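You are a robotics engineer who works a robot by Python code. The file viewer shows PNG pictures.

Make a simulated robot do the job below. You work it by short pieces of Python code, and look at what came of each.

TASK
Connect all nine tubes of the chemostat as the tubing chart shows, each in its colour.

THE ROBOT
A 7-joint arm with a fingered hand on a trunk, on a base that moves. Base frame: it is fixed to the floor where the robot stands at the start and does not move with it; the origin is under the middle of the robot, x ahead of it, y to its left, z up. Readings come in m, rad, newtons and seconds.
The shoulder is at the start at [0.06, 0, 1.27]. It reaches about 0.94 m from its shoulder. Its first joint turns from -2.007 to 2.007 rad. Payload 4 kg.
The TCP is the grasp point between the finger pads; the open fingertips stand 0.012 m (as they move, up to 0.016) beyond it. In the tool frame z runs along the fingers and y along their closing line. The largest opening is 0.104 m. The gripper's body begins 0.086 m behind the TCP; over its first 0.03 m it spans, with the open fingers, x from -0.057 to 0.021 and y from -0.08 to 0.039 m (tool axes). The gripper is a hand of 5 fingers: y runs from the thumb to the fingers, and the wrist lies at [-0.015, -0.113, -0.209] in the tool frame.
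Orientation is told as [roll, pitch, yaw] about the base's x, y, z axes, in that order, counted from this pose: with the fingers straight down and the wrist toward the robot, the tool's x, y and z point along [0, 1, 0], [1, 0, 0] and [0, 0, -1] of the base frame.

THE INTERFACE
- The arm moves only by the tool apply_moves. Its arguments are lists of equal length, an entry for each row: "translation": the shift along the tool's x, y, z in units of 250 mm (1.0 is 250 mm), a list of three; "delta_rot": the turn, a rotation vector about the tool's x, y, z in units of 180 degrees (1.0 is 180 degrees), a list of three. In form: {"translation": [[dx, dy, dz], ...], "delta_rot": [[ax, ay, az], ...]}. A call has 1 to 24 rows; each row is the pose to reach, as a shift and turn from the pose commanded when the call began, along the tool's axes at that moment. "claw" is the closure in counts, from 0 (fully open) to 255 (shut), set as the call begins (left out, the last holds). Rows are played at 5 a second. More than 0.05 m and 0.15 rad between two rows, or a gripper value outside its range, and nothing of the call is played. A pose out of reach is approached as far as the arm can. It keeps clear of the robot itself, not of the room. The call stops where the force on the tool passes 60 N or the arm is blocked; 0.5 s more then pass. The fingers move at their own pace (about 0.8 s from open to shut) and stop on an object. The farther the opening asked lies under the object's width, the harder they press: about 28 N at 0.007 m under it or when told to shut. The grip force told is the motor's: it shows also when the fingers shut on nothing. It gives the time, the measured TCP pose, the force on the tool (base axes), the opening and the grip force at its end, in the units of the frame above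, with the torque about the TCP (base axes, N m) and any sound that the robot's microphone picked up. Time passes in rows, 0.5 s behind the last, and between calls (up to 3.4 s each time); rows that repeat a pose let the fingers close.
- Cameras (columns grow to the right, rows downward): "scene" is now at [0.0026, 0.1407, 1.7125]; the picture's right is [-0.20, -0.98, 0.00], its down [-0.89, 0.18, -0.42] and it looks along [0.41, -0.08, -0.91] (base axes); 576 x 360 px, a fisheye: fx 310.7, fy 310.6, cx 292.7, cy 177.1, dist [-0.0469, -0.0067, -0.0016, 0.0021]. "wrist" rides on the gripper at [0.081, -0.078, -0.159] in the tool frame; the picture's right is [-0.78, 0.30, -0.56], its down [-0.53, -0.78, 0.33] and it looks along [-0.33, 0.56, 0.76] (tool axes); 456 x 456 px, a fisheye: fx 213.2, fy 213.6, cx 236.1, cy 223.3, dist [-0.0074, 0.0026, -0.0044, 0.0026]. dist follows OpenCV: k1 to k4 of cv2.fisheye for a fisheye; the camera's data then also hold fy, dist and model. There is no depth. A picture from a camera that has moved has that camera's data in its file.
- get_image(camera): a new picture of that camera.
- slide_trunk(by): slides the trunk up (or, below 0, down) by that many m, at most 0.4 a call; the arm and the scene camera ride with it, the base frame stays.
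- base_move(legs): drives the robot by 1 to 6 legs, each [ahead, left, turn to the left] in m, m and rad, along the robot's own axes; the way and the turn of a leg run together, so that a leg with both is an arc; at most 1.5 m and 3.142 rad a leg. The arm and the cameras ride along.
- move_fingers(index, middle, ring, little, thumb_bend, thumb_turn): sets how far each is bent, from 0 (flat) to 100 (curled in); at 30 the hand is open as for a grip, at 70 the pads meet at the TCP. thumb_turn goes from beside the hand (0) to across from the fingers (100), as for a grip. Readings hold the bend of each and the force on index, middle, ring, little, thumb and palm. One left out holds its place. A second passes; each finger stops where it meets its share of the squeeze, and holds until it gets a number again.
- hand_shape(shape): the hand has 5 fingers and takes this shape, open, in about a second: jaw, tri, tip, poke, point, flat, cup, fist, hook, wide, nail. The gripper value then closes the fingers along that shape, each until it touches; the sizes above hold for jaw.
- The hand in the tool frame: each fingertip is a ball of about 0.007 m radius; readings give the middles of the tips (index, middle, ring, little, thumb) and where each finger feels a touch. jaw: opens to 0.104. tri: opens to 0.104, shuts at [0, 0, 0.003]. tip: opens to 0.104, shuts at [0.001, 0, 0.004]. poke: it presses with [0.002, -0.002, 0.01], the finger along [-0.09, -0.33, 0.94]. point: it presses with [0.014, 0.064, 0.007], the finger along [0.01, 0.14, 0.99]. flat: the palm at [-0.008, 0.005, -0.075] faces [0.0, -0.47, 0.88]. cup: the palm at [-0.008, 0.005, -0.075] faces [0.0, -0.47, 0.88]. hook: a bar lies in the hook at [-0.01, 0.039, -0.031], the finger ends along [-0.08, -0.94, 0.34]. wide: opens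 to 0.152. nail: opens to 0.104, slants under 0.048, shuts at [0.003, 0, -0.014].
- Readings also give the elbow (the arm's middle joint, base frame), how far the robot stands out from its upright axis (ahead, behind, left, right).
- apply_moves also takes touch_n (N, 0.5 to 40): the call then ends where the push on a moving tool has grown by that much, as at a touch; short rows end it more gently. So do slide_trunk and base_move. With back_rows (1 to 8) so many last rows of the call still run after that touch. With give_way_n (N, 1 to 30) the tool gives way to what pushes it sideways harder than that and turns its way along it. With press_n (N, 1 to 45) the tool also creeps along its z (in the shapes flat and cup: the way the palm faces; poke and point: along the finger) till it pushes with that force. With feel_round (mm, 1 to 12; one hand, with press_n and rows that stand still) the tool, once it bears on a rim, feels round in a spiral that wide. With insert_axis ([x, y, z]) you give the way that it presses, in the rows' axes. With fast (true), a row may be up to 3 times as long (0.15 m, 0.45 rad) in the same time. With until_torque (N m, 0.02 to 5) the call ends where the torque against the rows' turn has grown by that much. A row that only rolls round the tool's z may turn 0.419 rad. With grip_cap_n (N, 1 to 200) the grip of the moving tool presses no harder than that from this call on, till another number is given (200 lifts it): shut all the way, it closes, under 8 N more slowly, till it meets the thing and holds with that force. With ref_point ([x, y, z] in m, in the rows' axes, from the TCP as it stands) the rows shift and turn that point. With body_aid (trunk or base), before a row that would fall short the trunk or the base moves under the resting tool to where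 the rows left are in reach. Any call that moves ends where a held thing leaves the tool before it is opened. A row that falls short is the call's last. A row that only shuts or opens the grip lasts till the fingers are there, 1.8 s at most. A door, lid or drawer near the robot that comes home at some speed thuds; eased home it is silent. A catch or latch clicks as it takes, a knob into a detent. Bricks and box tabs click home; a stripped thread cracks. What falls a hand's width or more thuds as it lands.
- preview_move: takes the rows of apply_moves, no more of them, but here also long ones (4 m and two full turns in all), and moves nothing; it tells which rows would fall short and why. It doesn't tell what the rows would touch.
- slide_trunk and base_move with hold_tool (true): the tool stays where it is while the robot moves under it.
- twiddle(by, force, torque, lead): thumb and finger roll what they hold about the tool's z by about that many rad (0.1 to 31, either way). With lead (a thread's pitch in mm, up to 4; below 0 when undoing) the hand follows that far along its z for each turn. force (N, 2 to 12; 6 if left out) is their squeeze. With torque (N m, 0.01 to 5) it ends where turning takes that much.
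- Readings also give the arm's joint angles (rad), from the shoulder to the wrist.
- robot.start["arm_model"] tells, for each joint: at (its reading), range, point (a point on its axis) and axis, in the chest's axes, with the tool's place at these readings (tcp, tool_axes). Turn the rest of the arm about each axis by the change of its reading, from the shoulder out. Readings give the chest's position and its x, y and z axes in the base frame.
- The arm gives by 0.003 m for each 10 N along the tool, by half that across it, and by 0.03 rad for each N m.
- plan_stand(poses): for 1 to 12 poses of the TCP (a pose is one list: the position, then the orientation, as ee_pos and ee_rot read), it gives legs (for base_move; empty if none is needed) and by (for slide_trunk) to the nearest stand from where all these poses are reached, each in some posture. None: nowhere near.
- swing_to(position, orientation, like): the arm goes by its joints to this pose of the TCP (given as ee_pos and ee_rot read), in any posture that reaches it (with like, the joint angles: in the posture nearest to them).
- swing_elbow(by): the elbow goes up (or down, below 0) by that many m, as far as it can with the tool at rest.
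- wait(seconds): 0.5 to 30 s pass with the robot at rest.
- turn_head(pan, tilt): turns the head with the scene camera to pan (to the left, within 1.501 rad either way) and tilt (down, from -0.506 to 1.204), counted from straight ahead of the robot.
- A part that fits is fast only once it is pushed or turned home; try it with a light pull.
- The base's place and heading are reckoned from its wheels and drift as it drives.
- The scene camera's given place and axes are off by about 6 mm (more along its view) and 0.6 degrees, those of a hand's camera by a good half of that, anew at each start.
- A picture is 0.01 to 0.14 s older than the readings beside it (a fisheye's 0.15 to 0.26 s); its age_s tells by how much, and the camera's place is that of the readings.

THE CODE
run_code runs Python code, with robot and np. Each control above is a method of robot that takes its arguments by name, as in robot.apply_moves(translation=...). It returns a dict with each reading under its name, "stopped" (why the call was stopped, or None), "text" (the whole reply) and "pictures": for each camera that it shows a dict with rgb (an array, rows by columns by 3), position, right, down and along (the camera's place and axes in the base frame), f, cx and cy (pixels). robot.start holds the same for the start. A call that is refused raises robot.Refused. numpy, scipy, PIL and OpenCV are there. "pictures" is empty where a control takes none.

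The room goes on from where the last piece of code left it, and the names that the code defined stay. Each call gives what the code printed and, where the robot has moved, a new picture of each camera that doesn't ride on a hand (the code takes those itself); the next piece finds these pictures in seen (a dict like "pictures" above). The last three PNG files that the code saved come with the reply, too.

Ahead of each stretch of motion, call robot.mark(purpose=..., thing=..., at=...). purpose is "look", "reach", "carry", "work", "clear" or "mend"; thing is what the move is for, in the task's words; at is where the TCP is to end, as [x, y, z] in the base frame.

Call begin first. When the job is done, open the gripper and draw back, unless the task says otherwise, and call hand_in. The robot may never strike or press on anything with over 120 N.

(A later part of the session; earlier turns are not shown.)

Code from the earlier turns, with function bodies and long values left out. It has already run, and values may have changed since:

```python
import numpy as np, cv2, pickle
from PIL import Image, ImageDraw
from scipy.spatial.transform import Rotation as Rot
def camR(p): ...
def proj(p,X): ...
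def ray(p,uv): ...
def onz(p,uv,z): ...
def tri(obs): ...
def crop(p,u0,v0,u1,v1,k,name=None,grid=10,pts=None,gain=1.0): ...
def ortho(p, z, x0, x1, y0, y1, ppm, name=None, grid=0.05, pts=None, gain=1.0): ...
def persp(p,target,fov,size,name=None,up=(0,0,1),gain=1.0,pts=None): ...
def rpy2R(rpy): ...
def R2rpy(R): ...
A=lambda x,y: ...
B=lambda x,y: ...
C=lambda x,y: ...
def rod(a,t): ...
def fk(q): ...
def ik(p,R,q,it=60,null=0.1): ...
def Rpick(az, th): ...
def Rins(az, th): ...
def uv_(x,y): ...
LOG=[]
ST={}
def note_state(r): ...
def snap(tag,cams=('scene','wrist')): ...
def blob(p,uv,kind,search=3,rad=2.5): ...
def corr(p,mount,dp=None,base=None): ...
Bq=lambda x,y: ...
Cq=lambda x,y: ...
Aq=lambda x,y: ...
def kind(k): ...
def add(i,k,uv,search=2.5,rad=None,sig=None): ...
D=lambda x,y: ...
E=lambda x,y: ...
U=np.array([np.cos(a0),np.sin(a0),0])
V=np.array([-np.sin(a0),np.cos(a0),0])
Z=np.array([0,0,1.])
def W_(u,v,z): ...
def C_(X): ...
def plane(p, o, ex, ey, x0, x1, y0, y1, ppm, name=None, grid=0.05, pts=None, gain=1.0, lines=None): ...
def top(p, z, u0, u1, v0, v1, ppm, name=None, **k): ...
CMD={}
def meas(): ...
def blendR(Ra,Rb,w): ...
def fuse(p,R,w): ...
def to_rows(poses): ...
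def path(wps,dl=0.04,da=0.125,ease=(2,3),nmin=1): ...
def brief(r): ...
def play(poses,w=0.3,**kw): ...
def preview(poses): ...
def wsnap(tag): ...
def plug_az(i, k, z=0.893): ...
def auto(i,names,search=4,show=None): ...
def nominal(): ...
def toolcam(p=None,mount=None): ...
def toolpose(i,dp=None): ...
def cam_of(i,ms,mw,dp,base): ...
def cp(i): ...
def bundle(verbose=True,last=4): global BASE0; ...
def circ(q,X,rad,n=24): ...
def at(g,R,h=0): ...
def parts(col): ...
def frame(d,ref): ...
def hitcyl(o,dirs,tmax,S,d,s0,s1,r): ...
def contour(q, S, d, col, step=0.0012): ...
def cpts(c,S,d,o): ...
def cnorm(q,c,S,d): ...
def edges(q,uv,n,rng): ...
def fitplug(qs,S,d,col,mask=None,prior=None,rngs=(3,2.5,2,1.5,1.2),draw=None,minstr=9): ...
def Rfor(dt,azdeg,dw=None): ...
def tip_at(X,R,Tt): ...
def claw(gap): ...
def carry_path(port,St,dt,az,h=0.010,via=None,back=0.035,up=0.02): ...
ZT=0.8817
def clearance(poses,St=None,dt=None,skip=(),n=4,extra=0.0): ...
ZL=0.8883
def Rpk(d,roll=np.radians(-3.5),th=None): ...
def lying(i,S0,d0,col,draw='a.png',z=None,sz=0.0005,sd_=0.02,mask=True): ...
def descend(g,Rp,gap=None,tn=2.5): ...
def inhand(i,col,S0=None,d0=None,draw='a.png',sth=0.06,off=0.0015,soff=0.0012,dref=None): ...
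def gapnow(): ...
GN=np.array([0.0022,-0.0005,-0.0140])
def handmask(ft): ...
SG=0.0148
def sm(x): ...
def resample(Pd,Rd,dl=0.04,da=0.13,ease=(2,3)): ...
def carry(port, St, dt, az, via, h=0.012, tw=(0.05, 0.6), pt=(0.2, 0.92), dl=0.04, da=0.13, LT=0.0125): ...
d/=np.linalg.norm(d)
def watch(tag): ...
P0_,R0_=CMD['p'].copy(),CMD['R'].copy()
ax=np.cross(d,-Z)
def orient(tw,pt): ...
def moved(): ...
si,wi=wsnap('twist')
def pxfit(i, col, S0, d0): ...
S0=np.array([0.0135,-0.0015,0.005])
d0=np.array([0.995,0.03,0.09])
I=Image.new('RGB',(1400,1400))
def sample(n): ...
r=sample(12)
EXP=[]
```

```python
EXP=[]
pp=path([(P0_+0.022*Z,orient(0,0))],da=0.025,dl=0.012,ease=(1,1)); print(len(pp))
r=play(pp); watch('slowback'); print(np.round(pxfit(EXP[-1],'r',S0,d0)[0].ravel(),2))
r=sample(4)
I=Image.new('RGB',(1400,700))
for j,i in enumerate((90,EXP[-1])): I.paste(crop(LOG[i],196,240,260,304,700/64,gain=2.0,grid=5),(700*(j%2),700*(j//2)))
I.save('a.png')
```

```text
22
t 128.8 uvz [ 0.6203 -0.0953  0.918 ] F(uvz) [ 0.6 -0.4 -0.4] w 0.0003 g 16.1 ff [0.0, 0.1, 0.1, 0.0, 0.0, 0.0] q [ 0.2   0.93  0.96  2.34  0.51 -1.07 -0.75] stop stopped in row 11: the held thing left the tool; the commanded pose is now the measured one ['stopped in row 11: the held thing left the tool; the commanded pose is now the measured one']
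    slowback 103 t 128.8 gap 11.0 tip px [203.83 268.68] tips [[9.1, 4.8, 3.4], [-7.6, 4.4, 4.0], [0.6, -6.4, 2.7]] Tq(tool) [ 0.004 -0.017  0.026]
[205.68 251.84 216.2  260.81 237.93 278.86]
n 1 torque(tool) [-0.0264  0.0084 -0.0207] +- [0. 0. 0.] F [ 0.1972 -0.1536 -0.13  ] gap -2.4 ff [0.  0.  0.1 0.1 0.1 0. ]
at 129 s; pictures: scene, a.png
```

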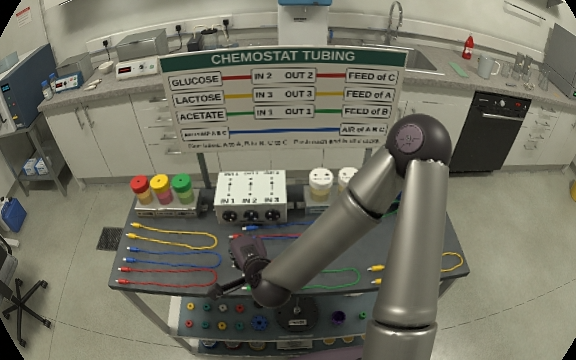

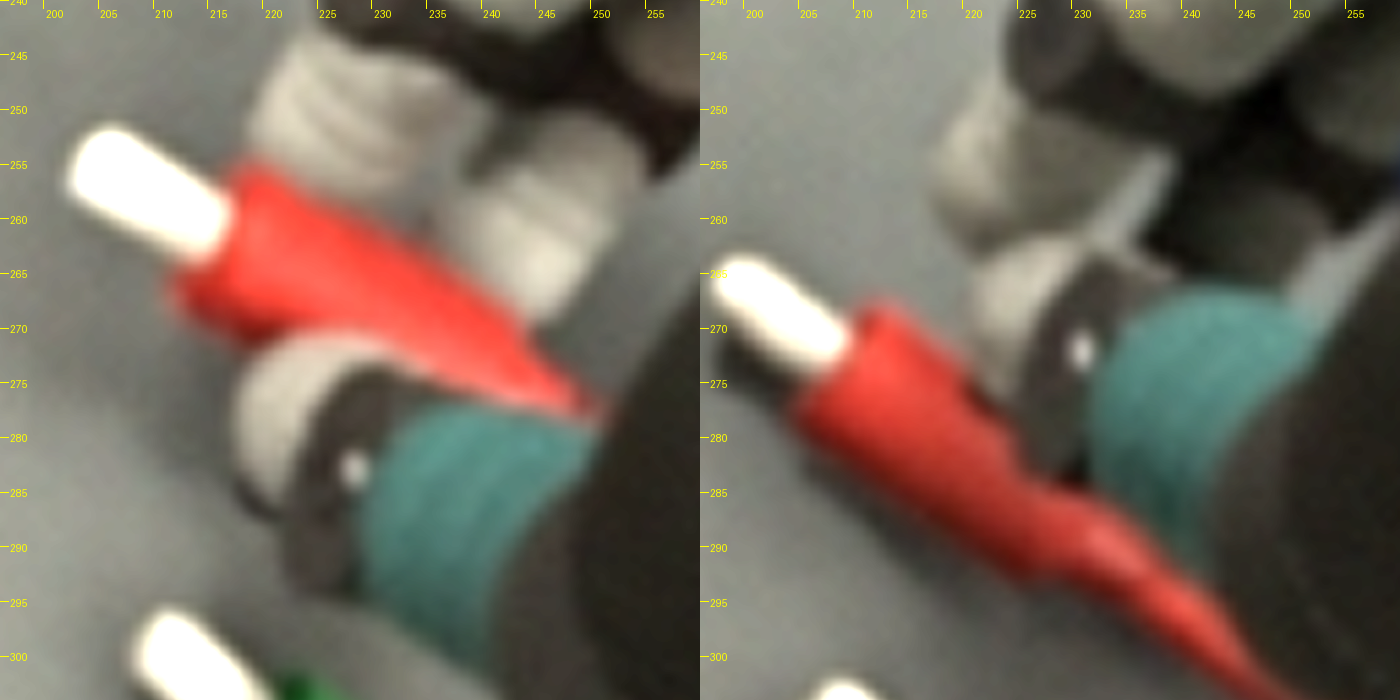

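```python
a_=np.radians(100); d=np.cos(a_)*U+np.sin(a_)*V
r=play(path([(CMD['p']+0.004*Z+0.004*U,Rpk(d,roll=0))],ease=(1,1)),claw=claw(0.021))
si,wi=wsnap('r2b again')
top(cp(wi),0.888,0.54,0.76,-0.2,0.02,5000,'a.png',grid=0.01,gain=1.3)
```

```text
t 130.7 uvz [ 0.6252 -0.0946  0.9219] F(uvz) [ 0.2 -1.1  0.3] w 0.0216 g 0.1 ff [0.0, 0.0, 0.0, 0.0, 0.1, 0.1] q [ 0.17  0.79  1.    2.16  1.18 -0.79 -1.07] stop None []
   err mm [ 0.9  0.6 -0.1] mrad [ 1.3 -2.7 -1.5]
at 131 s; pictures: scene, a.png
```

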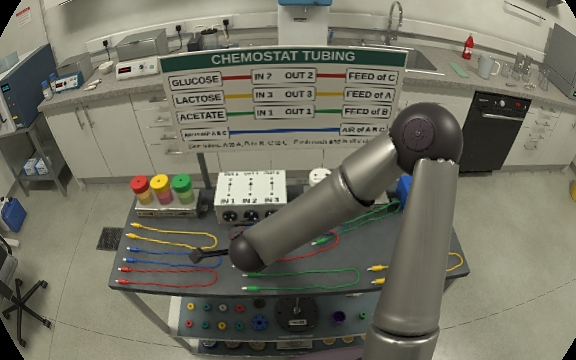

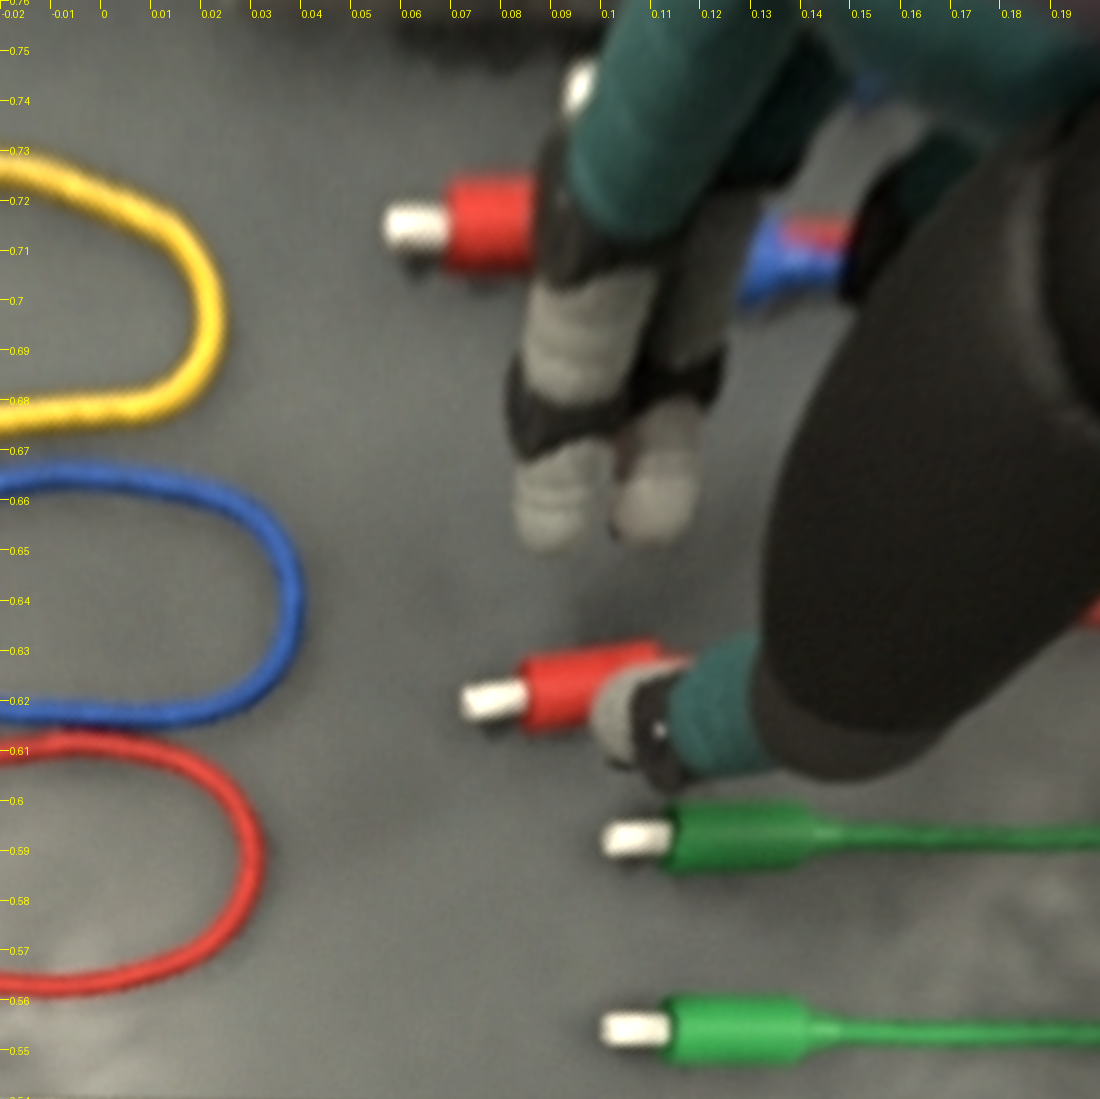

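```python
r=note_state(robot.hand_shape(shape='nail'))
TH=np.radians(4); D0=np.array([np.cos(TH),0,np.sin(TH)]); NO=np.array([-np.sin(TH),0,np.cos(TH)])
G=GN; ROLL=np.radians(-1.5)
d=V.copy(); S=W_(0.715,-0.069,ZL); Rp=Rpk(d,roll=ROLL); g=S-0.0145*d-0.003*U; g[2]=0.890
robot.mark(purpose='mend',thing='red tube, first end',at=(g-Rp@G).tolist())
pp=path([(W_(0.655,-0.088,0.925),Rp),at(g-0.006*U,Rp,0.026)],dl=0.02,ease=(2,2)); print(len(pp))
r=play(pp,claw=claw(0.020),grip_cap_n=6); print(r['fingertips'])
si,wi=wsnap('hover r2a nail')
S,d=lying(wi,S,d,'r')
crop(LOG[wi],150,130,340,320,5.5,'b.png',gain=1.4)
```

```text
7
t 133.6 uvz [ 0.7054 -0.0848  0.9021] F(uvz) [ 0.2 -0.2  0.4] w 0.0223 g 6.1 ff [0.0, 0.0, 0.0, 0.1, 0.1, 0.0] q [ 0.07  0.93  0.9   1.9   1.23 -0.87 -1.11] stop None []
   err mm [-1.5 -0.1  0.2] mrad [-4.2 -2.5 -2.1]
[[0.003, 0.0164, -0.0142], [-0.0092, -0.0039, -0.0491], [-0.0249, -0.0064, -0.056], [-0.0362, -0.0086, -0.0616], [0.0024, -0.0198, -0.0156]]
lying S [ 0.7154 -0.0697  0.8876] az 90.0 el -0.7 cost 0.42
at 134 s; pictures: scene, a.png, b.png
```

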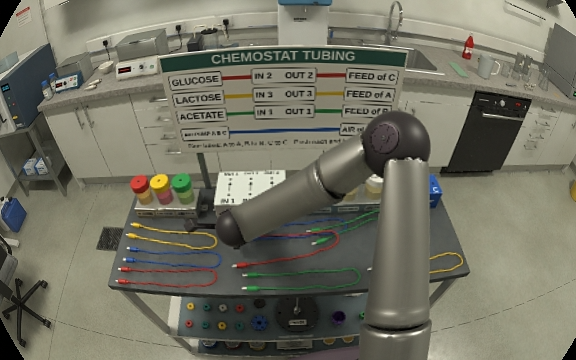

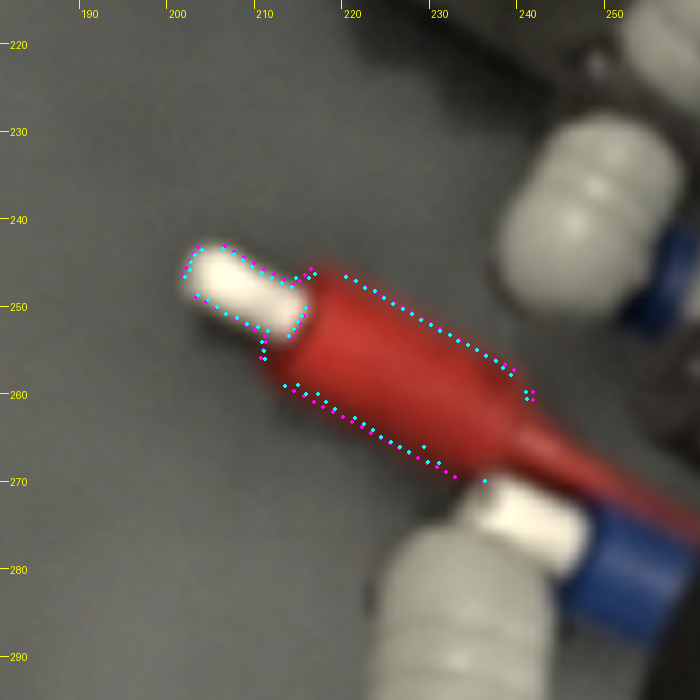

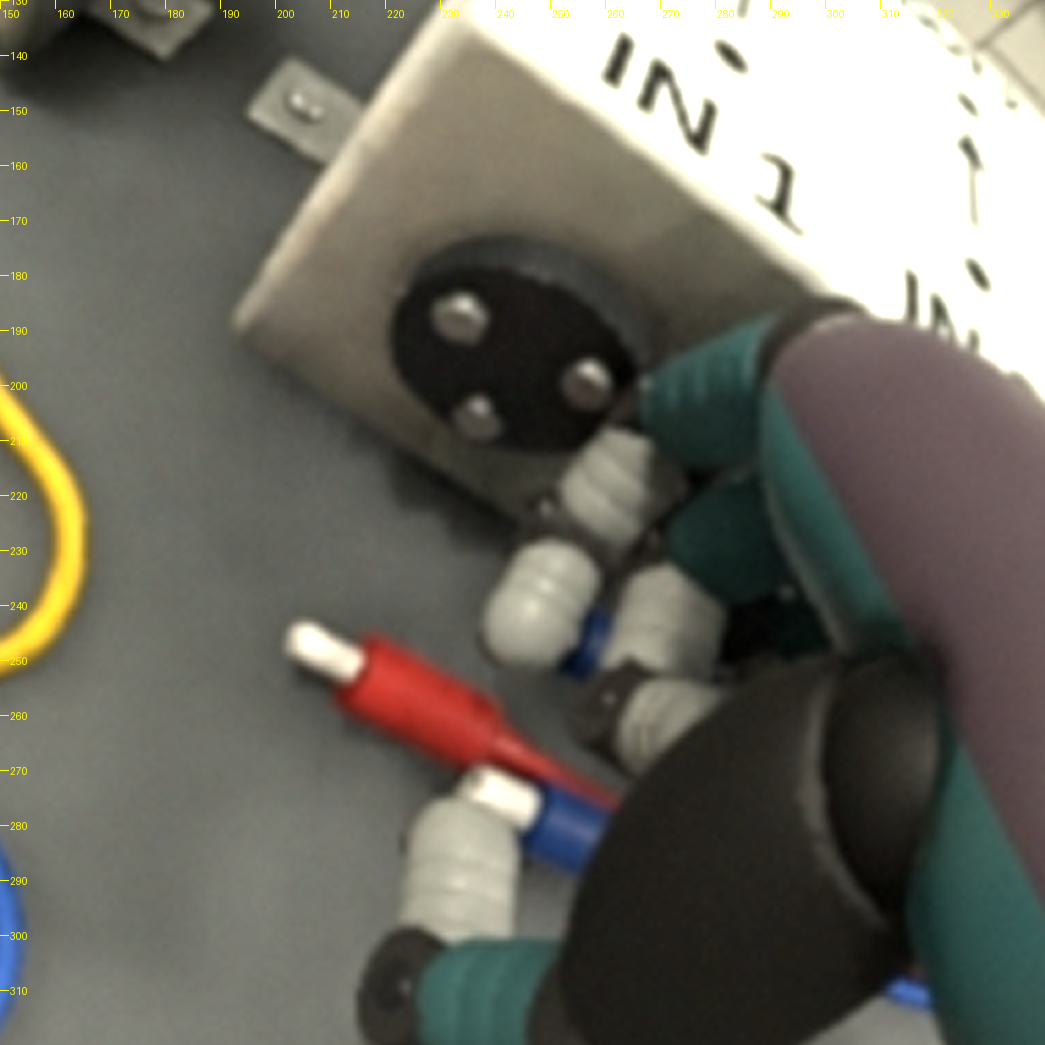

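```python
d_='/workdir/runs/start0'
import inspect
print(ST['text'] if 'text' in ST else ST)
si,wi=wsnap('ctx2')
crop(cp(wi),0,0,456,456,2.2,'w.png',grid=50,gain=1.2); crop(cp(si),0,0,576,360,2,'s.png',grid=50)
```

```text
{'stopped': None, 'time': 133.6, 'ee_pos': [0.6869, 0.1815, 0.9021], 'ee_rot': [0.065, -0.027, 0.376], 'contact_force': [0.3, -0.1, 0.4], 'torque': [0.05, 0.01, 0.02], 'width': 0.0223, 'grasp_force': 6.1, 'shape': 'nail', 'bend': [72.0, 93.0, 95.0, 96.0, 50.0, 100.0], 'finger forces': [0.0, 0.0, 0.0, 0.1, 0.1, 0.0], 'fingertips': [[0.003, 0.0164, -0.0142], [-0.0092, -0.0039, -0.0491], [-0.0249, -0.0064, -0.056], [-0.0362, -0.0086, -0.0616], [0.0024, -0.0198, -0.0156]], 'joint angles': [0.07, 0.93, 0.897, 1.902, 1.234, -0.874, -1.11], 'elbow': [0.6366, -0.1484, 1.3428], 'trunk travel left (down, up)': [-0.711, 0.279], 'robot x, y, heading': [0.3192, -0.2571, 0.392], 'stands out': [0.57, 0.276, 0.293, 0.276], 'chest position': [0.3164, -0.2563, 1.1313], 'chest axes': [[0.9243, 0.3817, -0.0016], [-0.3817, 0.9243, -0.0011], [0.0011, 0.0016, 1.0]], 'head pan, tilt': [-0.052, 0.782], 'arm_model': {'at': [0.37786, 0.05428, -0.11606, 2.13698, 0.70564, 0.46373, -1.05313], 'range': [[-1.95477, 1.95477], [-0.31416, 2.70526], [-2.56563, 2.56563], [0.03491, 2.6529], [-2.86234, 2.86234], [-2.00713, 2.00713], [-3.00197, 3.00197]], 'point': [[0.0592, -0.0004, -0.0998], [0.0591, -0.0004, 0.0002], [0.0643, -0.0025, 0.105], [0.0765, -0.0075, 0.3497], [0.1566, -0.051, 0.2846], [0.3269, -0.1435, 0.1464], [0.369, -0.1435, 0.0905]], 'axis': [[0.0007, 0.0003, -1.0], [0.3689, 0.9295, 0.0005], [0.0497, -0.0203, 0.9986], [0.4738, 0.8806, -0.0057], [0.7153, -0.3886, -0.5807], [0.6937, 0.4945, 0.5236], [0.6024, 0.0001, -0.7982]], 'slides': [False, False, False, False, False, False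, False], 'tcp': [0.4405, -0.1285, -0.0627], 'tool_axes': [[0.0002, 1.0, 0.0002], [1.0, -0.0002, 0.0007], [0.0007, 0.0002, -1.0]]}, "joints allow a turn about the tool's z of": [5.411, -4.014], 'touch': [[0.009, 0.0065, 0.0053], [-0.0094, 0.0053, 0.004], None, None, [-0.001, -0.008, 0.0046]], 'stopped in row 14': "the force on the tool changed by as much as was asked; the commanded pose now lies on the row's line, as far along as the tool got", 'mean force': [0.24, -0.07, -0.13], 'stopped in row 17': 'the held thing left the tool; the commanded pose is now the measured one', 'stopped in row 10': "the force on the tool changed by as much as was asked; the commanded pose now lies on the row's line, as far along as the tool got", 'heard': 'thud', 'stopped in row 13': 'the held thing left the tool; the commanded pose is now the measured one', 'stopped in row 1': 'the held thing left the tool; the commanded pose is now the measured one', 'stopped in row 6': "the force on the tool changed by as much as was asked; the commanded pose now lies on the row's line, as far along as the tool got", 'stopped in row 8': "the force on the tool changed by as much as was asked; the commanded pose now lies on the row's line, as far along as the tool got", 'stopped in row 11': 'the held thing left the tool; the commanded pose is now the measured one'}
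at 134 s; pictures: w.png, s.png
```

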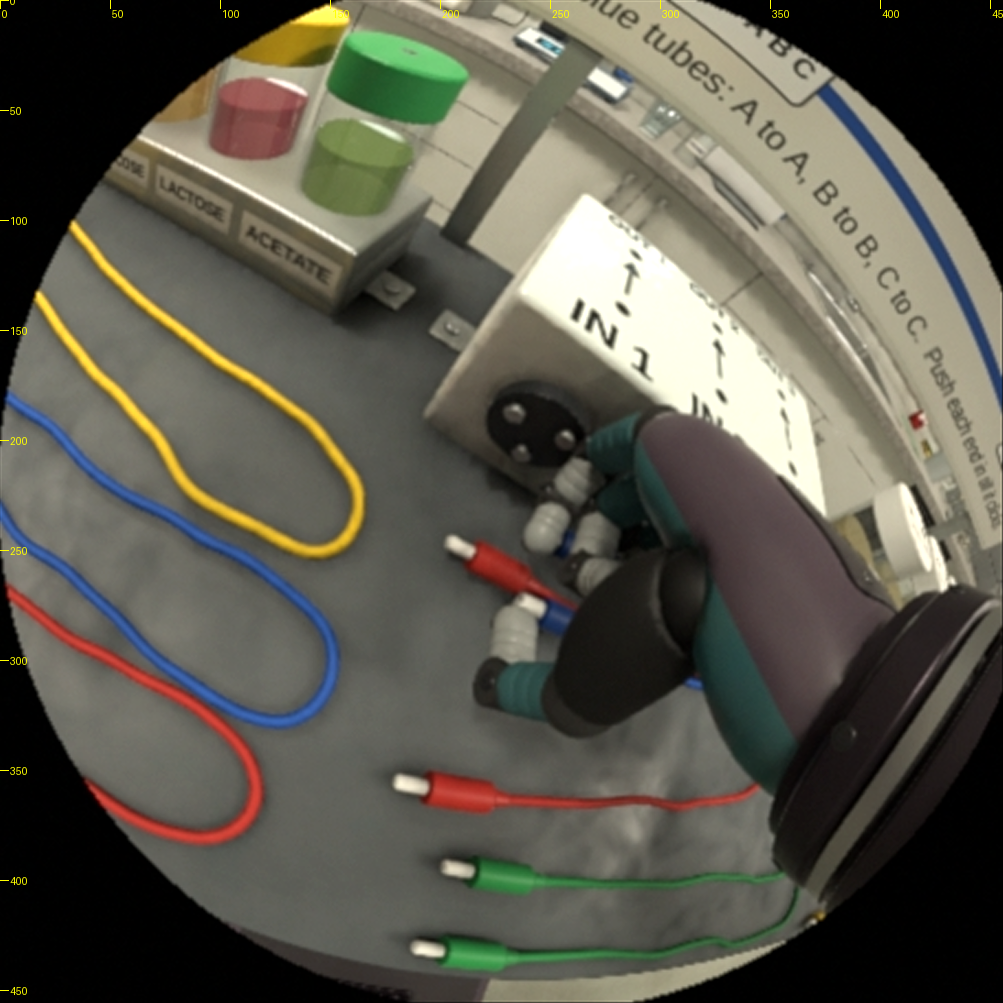

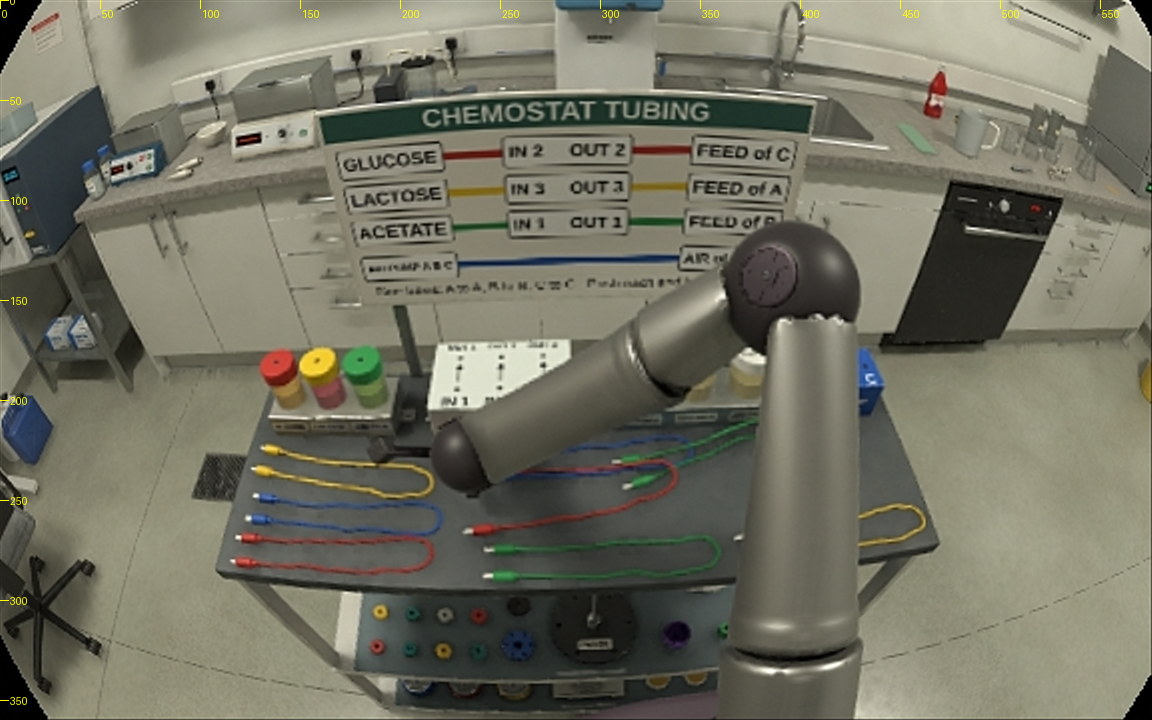

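```python
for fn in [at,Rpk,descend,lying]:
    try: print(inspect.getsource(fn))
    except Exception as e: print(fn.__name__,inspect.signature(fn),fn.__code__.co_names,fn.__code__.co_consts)
print('G',G,'GN',GN,'TH',TH,'ROLL',ROLL,'SG',SG)
print('CMD',C_(CMD['p']),R2rpy(CMD['R']))
p,R=toolpose(wi)[:2]; print('toolpose',C_(p),R2rpy(R))
S,d=lying(wi,S,d,'r',draw='a.png')
crop(cp(wi),180,180,330,330,6.5,'w.png',grid=10,gain=1.3)
```

```text
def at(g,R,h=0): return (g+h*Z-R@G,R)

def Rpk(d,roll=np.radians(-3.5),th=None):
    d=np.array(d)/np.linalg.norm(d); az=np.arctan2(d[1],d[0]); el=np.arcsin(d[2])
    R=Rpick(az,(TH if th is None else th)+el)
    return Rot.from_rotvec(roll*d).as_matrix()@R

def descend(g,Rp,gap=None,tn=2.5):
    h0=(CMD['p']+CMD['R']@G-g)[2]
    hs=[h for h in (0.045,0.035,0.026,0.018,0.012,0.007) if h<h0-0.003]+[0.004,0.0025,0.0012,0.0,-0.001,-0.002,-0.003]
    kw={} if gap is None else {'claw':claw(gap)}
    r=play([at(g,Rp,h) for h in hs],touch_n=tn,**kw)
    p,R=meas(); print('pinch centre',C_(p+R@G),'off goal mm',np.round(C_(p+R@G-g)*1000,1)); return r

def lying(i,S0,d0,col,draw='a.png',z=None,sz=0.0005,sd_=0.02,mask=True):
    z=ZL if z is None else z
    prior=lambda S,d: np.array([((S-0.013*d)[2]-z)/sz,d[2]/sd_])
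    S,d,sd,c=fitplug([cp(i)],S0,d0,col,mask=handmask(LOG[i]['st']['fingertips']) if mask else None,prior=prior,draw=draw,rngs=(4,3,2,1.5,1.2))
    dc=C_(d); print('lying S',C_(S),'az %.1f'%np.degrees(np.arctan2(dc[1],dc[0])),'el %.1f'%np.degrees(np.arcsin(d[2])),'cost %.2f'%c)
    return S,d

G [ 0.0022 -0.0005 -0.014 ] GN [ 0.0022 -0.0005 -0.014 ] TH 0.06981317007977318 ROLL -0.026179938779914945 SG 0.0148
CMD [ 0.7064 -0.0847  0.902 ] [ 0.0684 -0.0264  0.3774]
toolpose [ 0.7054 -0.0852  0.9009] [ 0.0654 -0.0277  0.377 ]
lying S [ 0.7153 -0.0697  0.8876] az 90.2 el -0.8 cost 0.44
at 134 s; pictures: a.png, w.png
```

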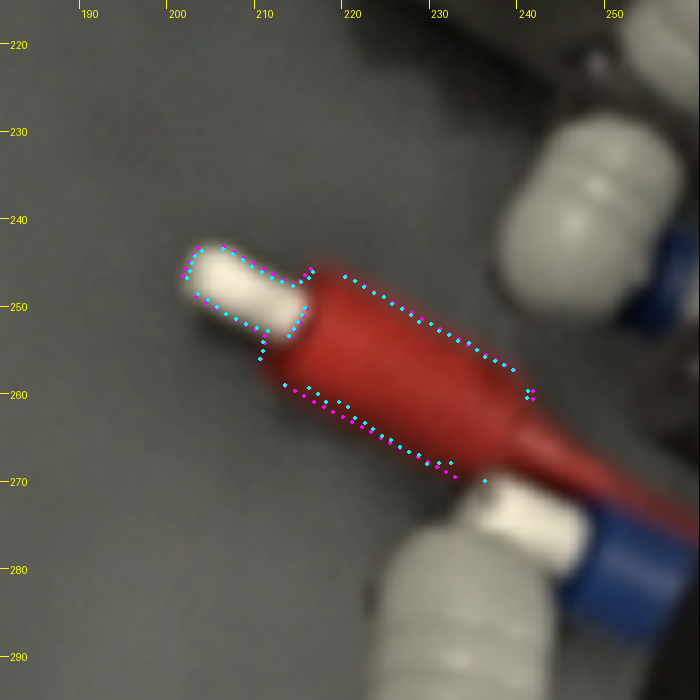

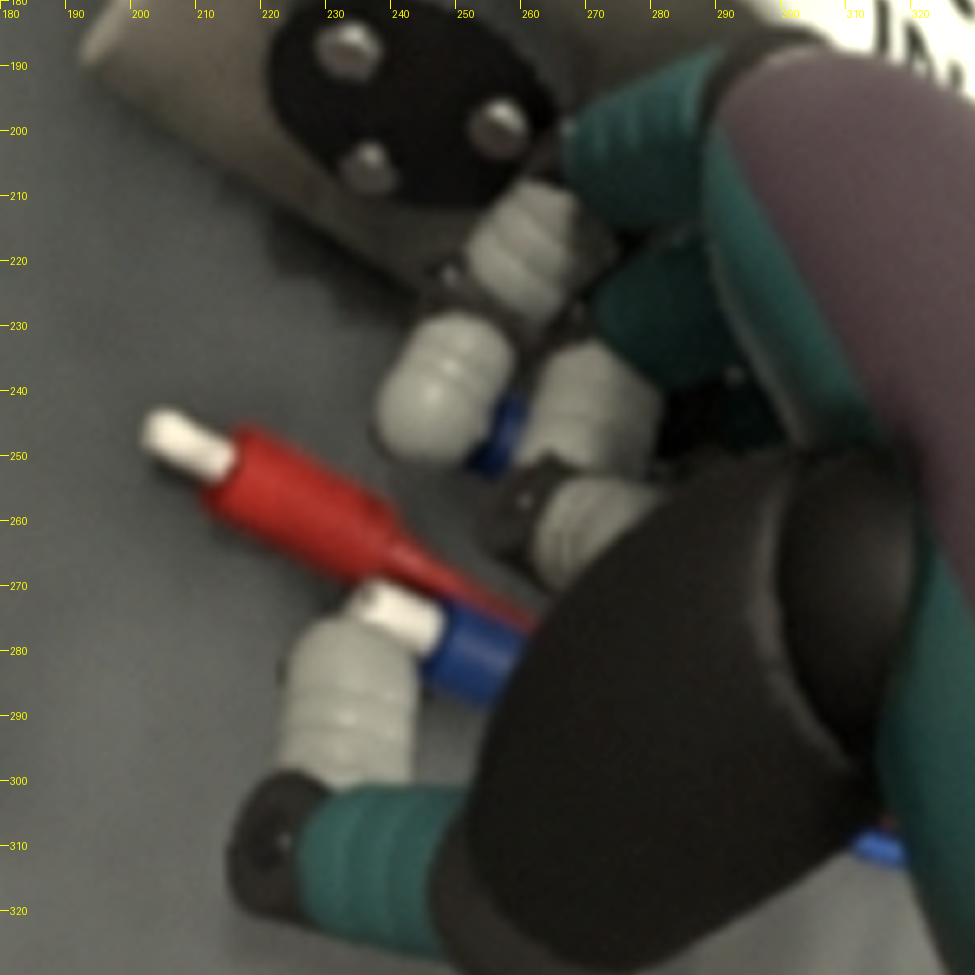

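```python
tc=toolcam(LOG[wi])
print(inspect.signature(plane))
# view of the finger plane x=0.003 : horizontal = y, vertical = -z
I=plane(tc,np.array([0.003,0,0]),np.array([0,1.,0]),np.array([0,0,-1.]),-0.07,0.07,-0.01,0.08,7000,'a.png',grid=0.01,gain=1.4)
# pump front face, from this picture
I=plane(cp(wi),0.761*U,-V,Z,0.0,0.16,0.87,0.98,6000,'b.png',grid=0.01,gain=1.6)
```

```text
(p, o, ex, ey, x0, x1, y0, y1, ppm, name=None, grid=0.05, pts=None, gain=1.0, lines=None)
at 134 s; pictures: a.png, b.png
```

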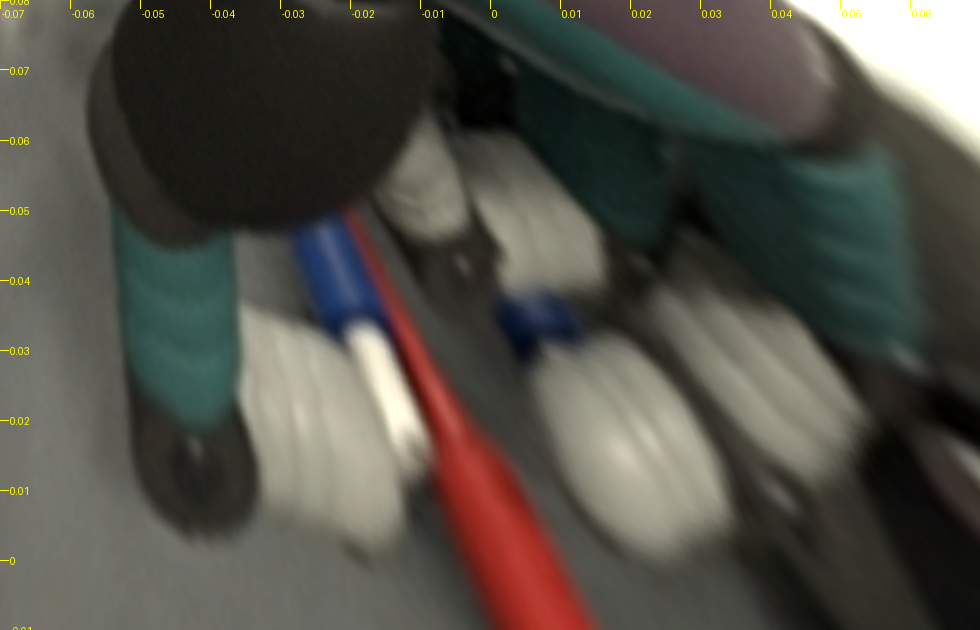

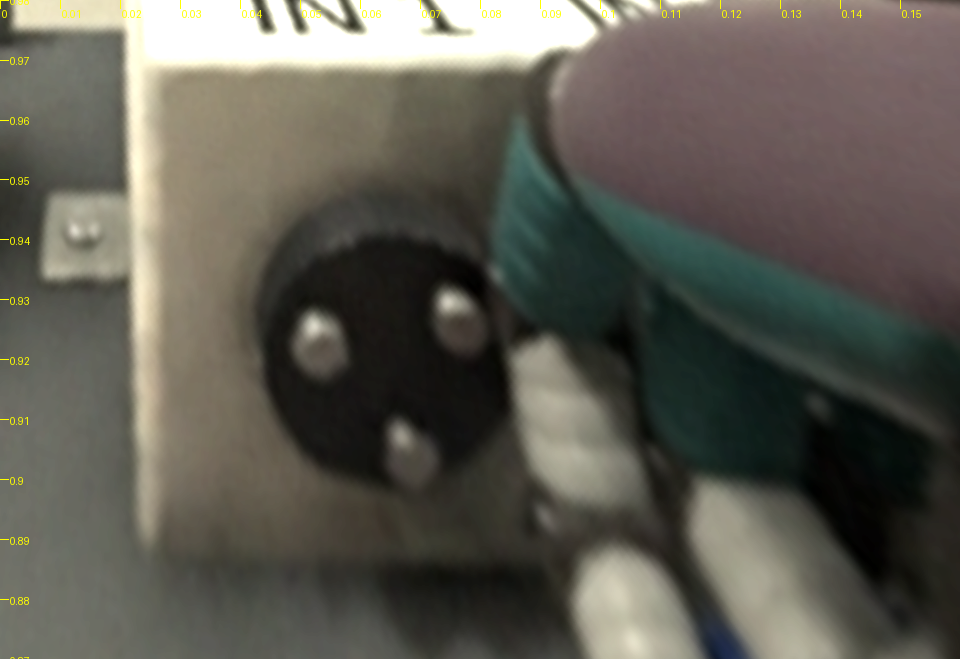

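```python
p,R=toolpose(wi)[:2]; fuse(p,R,0.4)
def Rpk2(d,roll,th,yaw=0.0):
    return Rot.from_rotvec(np.radians(yaw)*Z).as_matrix()@Rpk(d*[1,1,0],np.radians(roll),np.radians(th))
Rp=Rpk2(d,-3,10,-8)
g=S-0.012*d-0.0013*U; g[2]=0.8895
h0=(CMD['p']+CMD['R']@G-g); print(C_(h0))
R0c=CMD['R'].copy()
poses=[]
for f,h in ((0.35,0.0245),(0.75,0.021),(1.0,0.016),(1,0.011),(1,0.007),(1,0.004),(1,0.0025),(1,0.0012),(1,0.0),(1,-0.001),(1,-0.002),(1,-0.003)):
    Rk=blendR(R0c,Rp,f); gg=g+(1-f)*h0*[1,1,0]
    poses.append(at(gg,Rk,h))
robot.mark(purpose='reach',thing='end of the red tube',at=at(g,Rp)[0].tolist())
r=play(poses,touch_n=2.5)
p,R=meas(); print('pinch centre',C_(p+R@G),'off goal mm',np.round(C_(p+R@G-g)*1000,1)); print(r['fingertips'],r.get('touch'))
si,wi=wsnap('nail down')
crop(cp(wi),180,180,330,330,6.5,'w.png',grid=10,gain=1.3)
```

```text
[-0.0089 -0.002   0.0261]
t 134.8 uvz [ 0.7116 -0.0828  0.8972] F(uvz) [-1.9 -0.7 -0.8] w 0.0198 g 0.1 ff [1.2, 0.0, 0.1, 0.0, 0.0, 0.0] q [ 0.07  0.95  0.89  1.91  1.17 -0.89 -0.96] stop stopped in row 4: the force on the tool changed by as much as was asked; the commanded pose now lies on the row's line, as far along as the tool got ['touch: [[0.0027, 0.0565, -0.038], -, -, -, -]', "stopped in row 4: the force on the tool changed by as much as was asked; the commanded pose now lies on the row's line, as far along as the tool got"]
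pinch centre [ 0.7104 -0.0823  0.9113] off goal mm [-3.6 -0.7 21.8]
[[0.0014, 0.0172, -0.014], [-0.0092, -0.0039, -0.0468], [-0.0249, -0.0064, -0.056], [-0.0362, -0.0086, -0.0616], [0.0031, -0.0181, -0.015]] [[0.0027, 0.0565, -0.038], None, None, None, None]
at 135 s; pictures: scene, w.png
```

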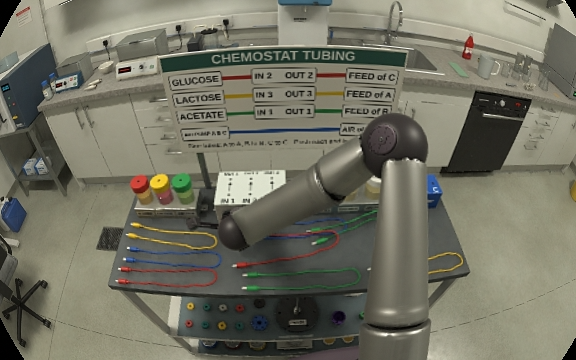

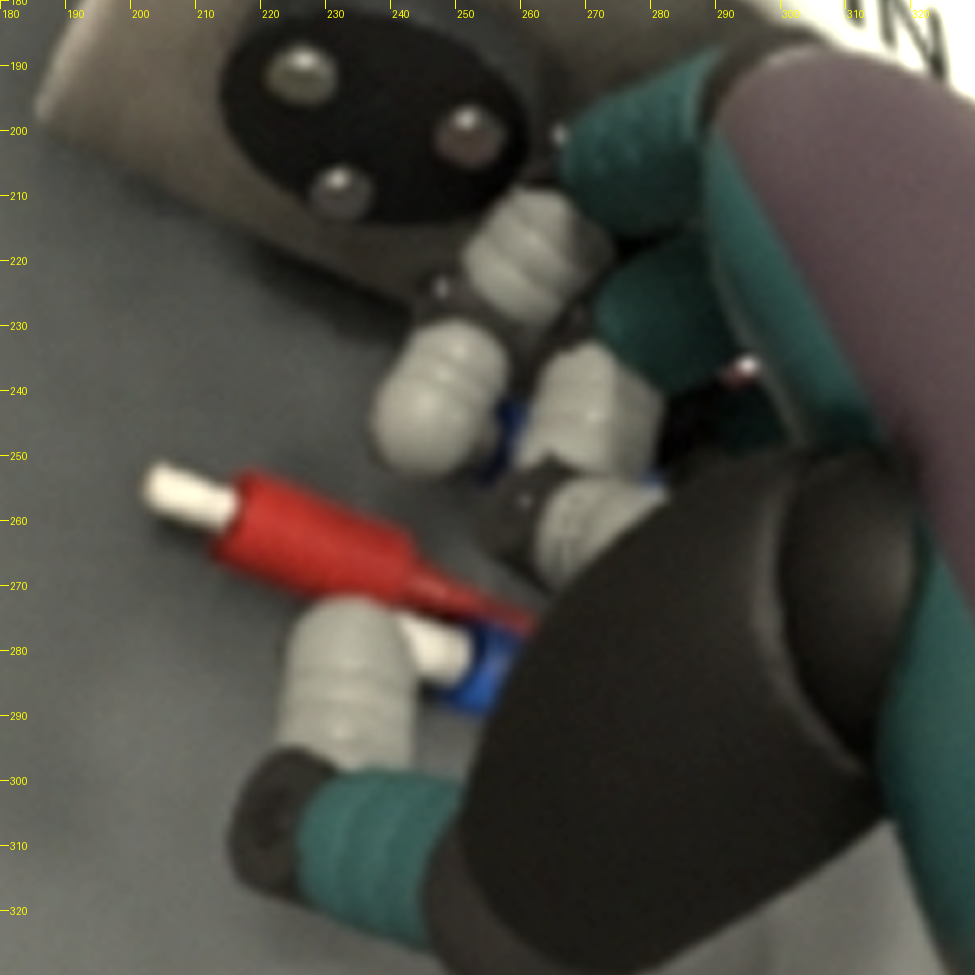

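```python
IT=np.array([0.002,0.0172,-0.014]); TT=np.array([0.003,-0.0181,-0.015]); PIPc=np.array([0.003,0.0475,-0.038]); TKn=np.array([0.002,-0.043,-0.0215])
def pose_by(roll,th,yaw,upip,hlow,vg):
    R=Rpk2(d,roll,th,yaw)
    u=upip-0.009-(R@PIPc)@U
    low=min((R@IT)[2]-0.007,(R@TT)[2]-0.007,(R@TKn)[2]-0.0095)
    z=ZT+hlow-low; v=vg-(R@G)@V
    p=W_(u,v,z); print('idx',C_(p+R@IT),'thumb',C_(p+R@TT),'PIP',C_(p+R@PIPc)); return (p,R)
p,R=meas(); print('now PIP outer',(p+R@PIPc)@U+0.009,C_(p+R@IT))
wp=[pose_by(-7,10,-7,0.7640,0.018,-0.082),pose_by(-10.5,10,-6,0.7642,0.013,-0.082),pose_by(-11,10,-6,0.7644,0.008,-0.082),pose_by(-11,10,-6,0.7644,0.004,-0.082),pose_by(-10,10,-6,0.7642,0.002,-0.082),
    pose_by(-6,10,-5,0.7636,0.002,-0.082),pose_by(-2.5,10,-5,0.7632,0.002,-0.082),pose_by(-2,10,-5,0.7636,0.001,-0.082),pose_by(-2,10,-5,0.7640,0.0,-0.082),pose_by(-2,10,-5,0.7640,-0.001,-0.082)]
robot.mark(purpose='reach',thing='end of the red tube',at=wp[-1][0].tolist())
r=play(wp,touch_n=3)
p,R=meas(); print('pinch centre',C_(p+R@G)); print(r['fingertips'],r.get('touch'))
si,wi=wsnap('nail down2')
crop(cp(wi),180,180,330,330,6.5,'w.png',grid=10,gain=1.3)
```

```text
now PIP outer 0.7658747919760613 [ 0.728  -0.084   0.9122]
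idx [ 0.7284 -0.0843  0.9099] thumb [ 0.6936 -0.0793  0.9067] PIP [ 0.755  -0.0907  0.9372]
idx [ 0.7302 -0.084   0.9079] thumb [ 0.6955 -0.0796  0.9026] PIP [ 0.7552 -0.0897  0.9368]
idx [ 0.7307 -0.084   0.9034] thumb [ 0.696  -0.0796  0.8978] PIP [ 0.7554 -0.0897  0.9326]
idx [ 0.7307 -0.084   0.8994] thumb [ 0.696  -0.0796  0.8938] PIP [ 0.7554 -0.0897  0.9286]
idx [ 0.7299 -0.084   0.8964] thumb [ 0.6952 -0.0796  0.8914] PIP [ 0.7552 -0.0897  0.9251]
idx [ 0.7273 -0.0837  0.8932] thumb [ 0.6923 -0.0799  0.8907] PIP [ 0.7546 -0.0892  0.9201]
idx [ 0.7253 -0.0837  0.8911] thumb [ 0.6902 -0.0799  0.8907] PIP [ 0.7542 -0.0893  0.9162]
idx [ 0.7255 -0.0837  0.8898] thumb [ 0.6904 -0.0799  0.8897] PIP [ 0.7546 -0.0893  0.9146]
idx [ 0.7259 -0.0837  0.8888] thumb [ 0.6908 -0.0799  0.8887] PIP [ 0.755  -0.0893  0.9136]
idx [ 0.7259 -0.0837  0.8878] thumb [ 0.6908 -0.0799  0.8877] PIP [ 0.755  -0.0893  0.9126]
t 137.1 uvz [ 0.7109 -0.0815  0.8749] F(uvz) [ 0.4 -0.1  0.9] w 0.0198 g 0.1 ff [0.1, 0.0, 0.0, 0.0, 0.0, 0.0] q [ 0.07  1.    0.85  1.92  1.08 -0.85 -0.87] stop None []
   err mm [1.6 0.3 1.9] mrad [-2.2  5.5 -3.1]
pinch centre [ 0.71   -0.0817  0.889 ]
[[0.0022, 0.0175, -0.013], [-0.0092, -0.0039, -0.0468], [-0.0249, -0.0064, -0.056], [-0.0362, -0.0086, -0.0616], [0.0031, -0.0181, -0.015]] None
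at 137 s; pictures: scene, w.png
```

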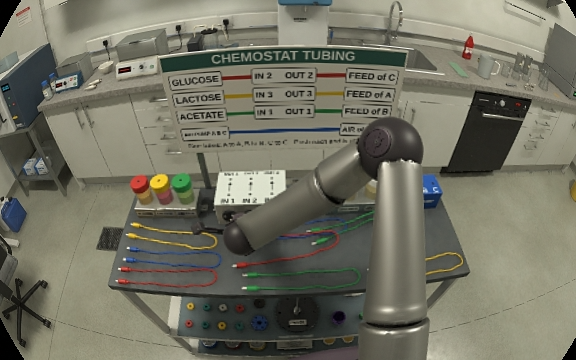

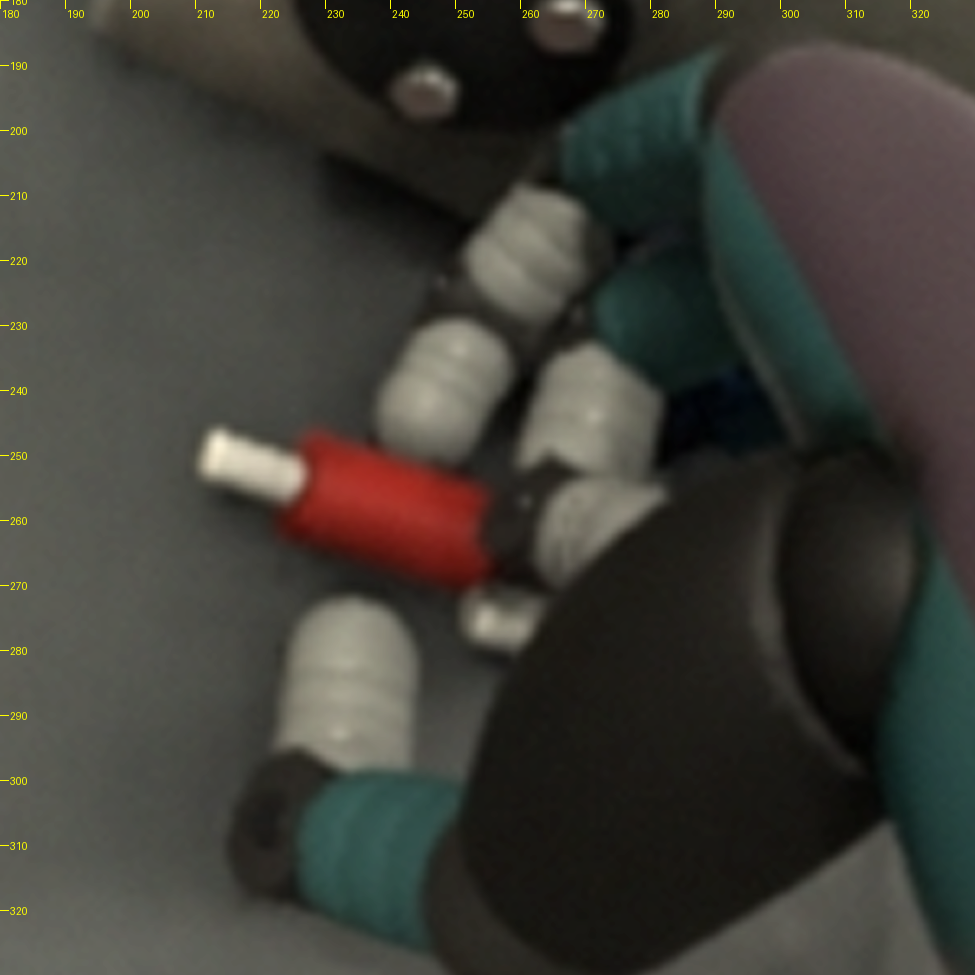

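```python
S,d=lying(wi,S-0.002*U,Rot.from_rotvec(0.05*Z).apply(d),'r',draw='b.png')
p,R=toolpose(wi)[:2]; print('in tool: S',(S-p)@R,'d',d@R)
robot.mark(purpose='reach',thing='end of the red tube',at=CMD['p'].tolist())
dn=(-Z)@CMD['R']
r=play([(CMD['p'].copy(),CMD['R'].copy())]*5,claw=255,grip_cap_n=5,press_n=3,insert_axis=dn.tolist())
p,R=meas(); print('pinch centre',C_(p+R@G)); print(r['fingertips'],r.get('touch'),r['bend'])
si,wi=wsnap('nail shut')
crop(cp(wi),180,180,330,330,6.5,'w.png',grid=10,gain=1.3)
```

```text
lying S [ 0.7105 -0.0693  0.8877] az 94.6 el -0.8 cost 0.50
in tool: S [ 0.0145 -0.     -0.0114] d [ 0.9697 -0.1658  0.1796]
t 139.6 uvz [ 0.7102 -0.081   0.8735] F(uvz) [ 0.6 -0.6  2.8] w 0.0082 g 5.3 ff [5.5, 0.0, 0.1, 0.1, 6.3, 0.1] q [ 0.06  1.    0.85  1.92  1.07 -0.85 -0.86] stop None ['mean force: [-0.3, -0.79, 3.76]', 'touch: [[0.0032, 0.0047, -0.0138], -, -, -, [0.0031, -0.0081, -0.0151]]']
pinch centre [ 0.7093 -0.0812  0.8876]
[[0.0042, 0.0101, -0.0138], [-0.0085, -0.0033, -0.0568], [-0.0253, -0.0055, -0.0637], [-0.037, -0.0061, -0.0685], [0.0032, -0.013, -0.0165]] [[0.0032, 0.0047, -0.0138], None, None, None, [0.0031, -0.0081, -0.0151]] [74.0, 99.0, 100.0, 100.0, 50.0, 100.0]
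at 140 s; pictures: scene, b.png, w.png
```

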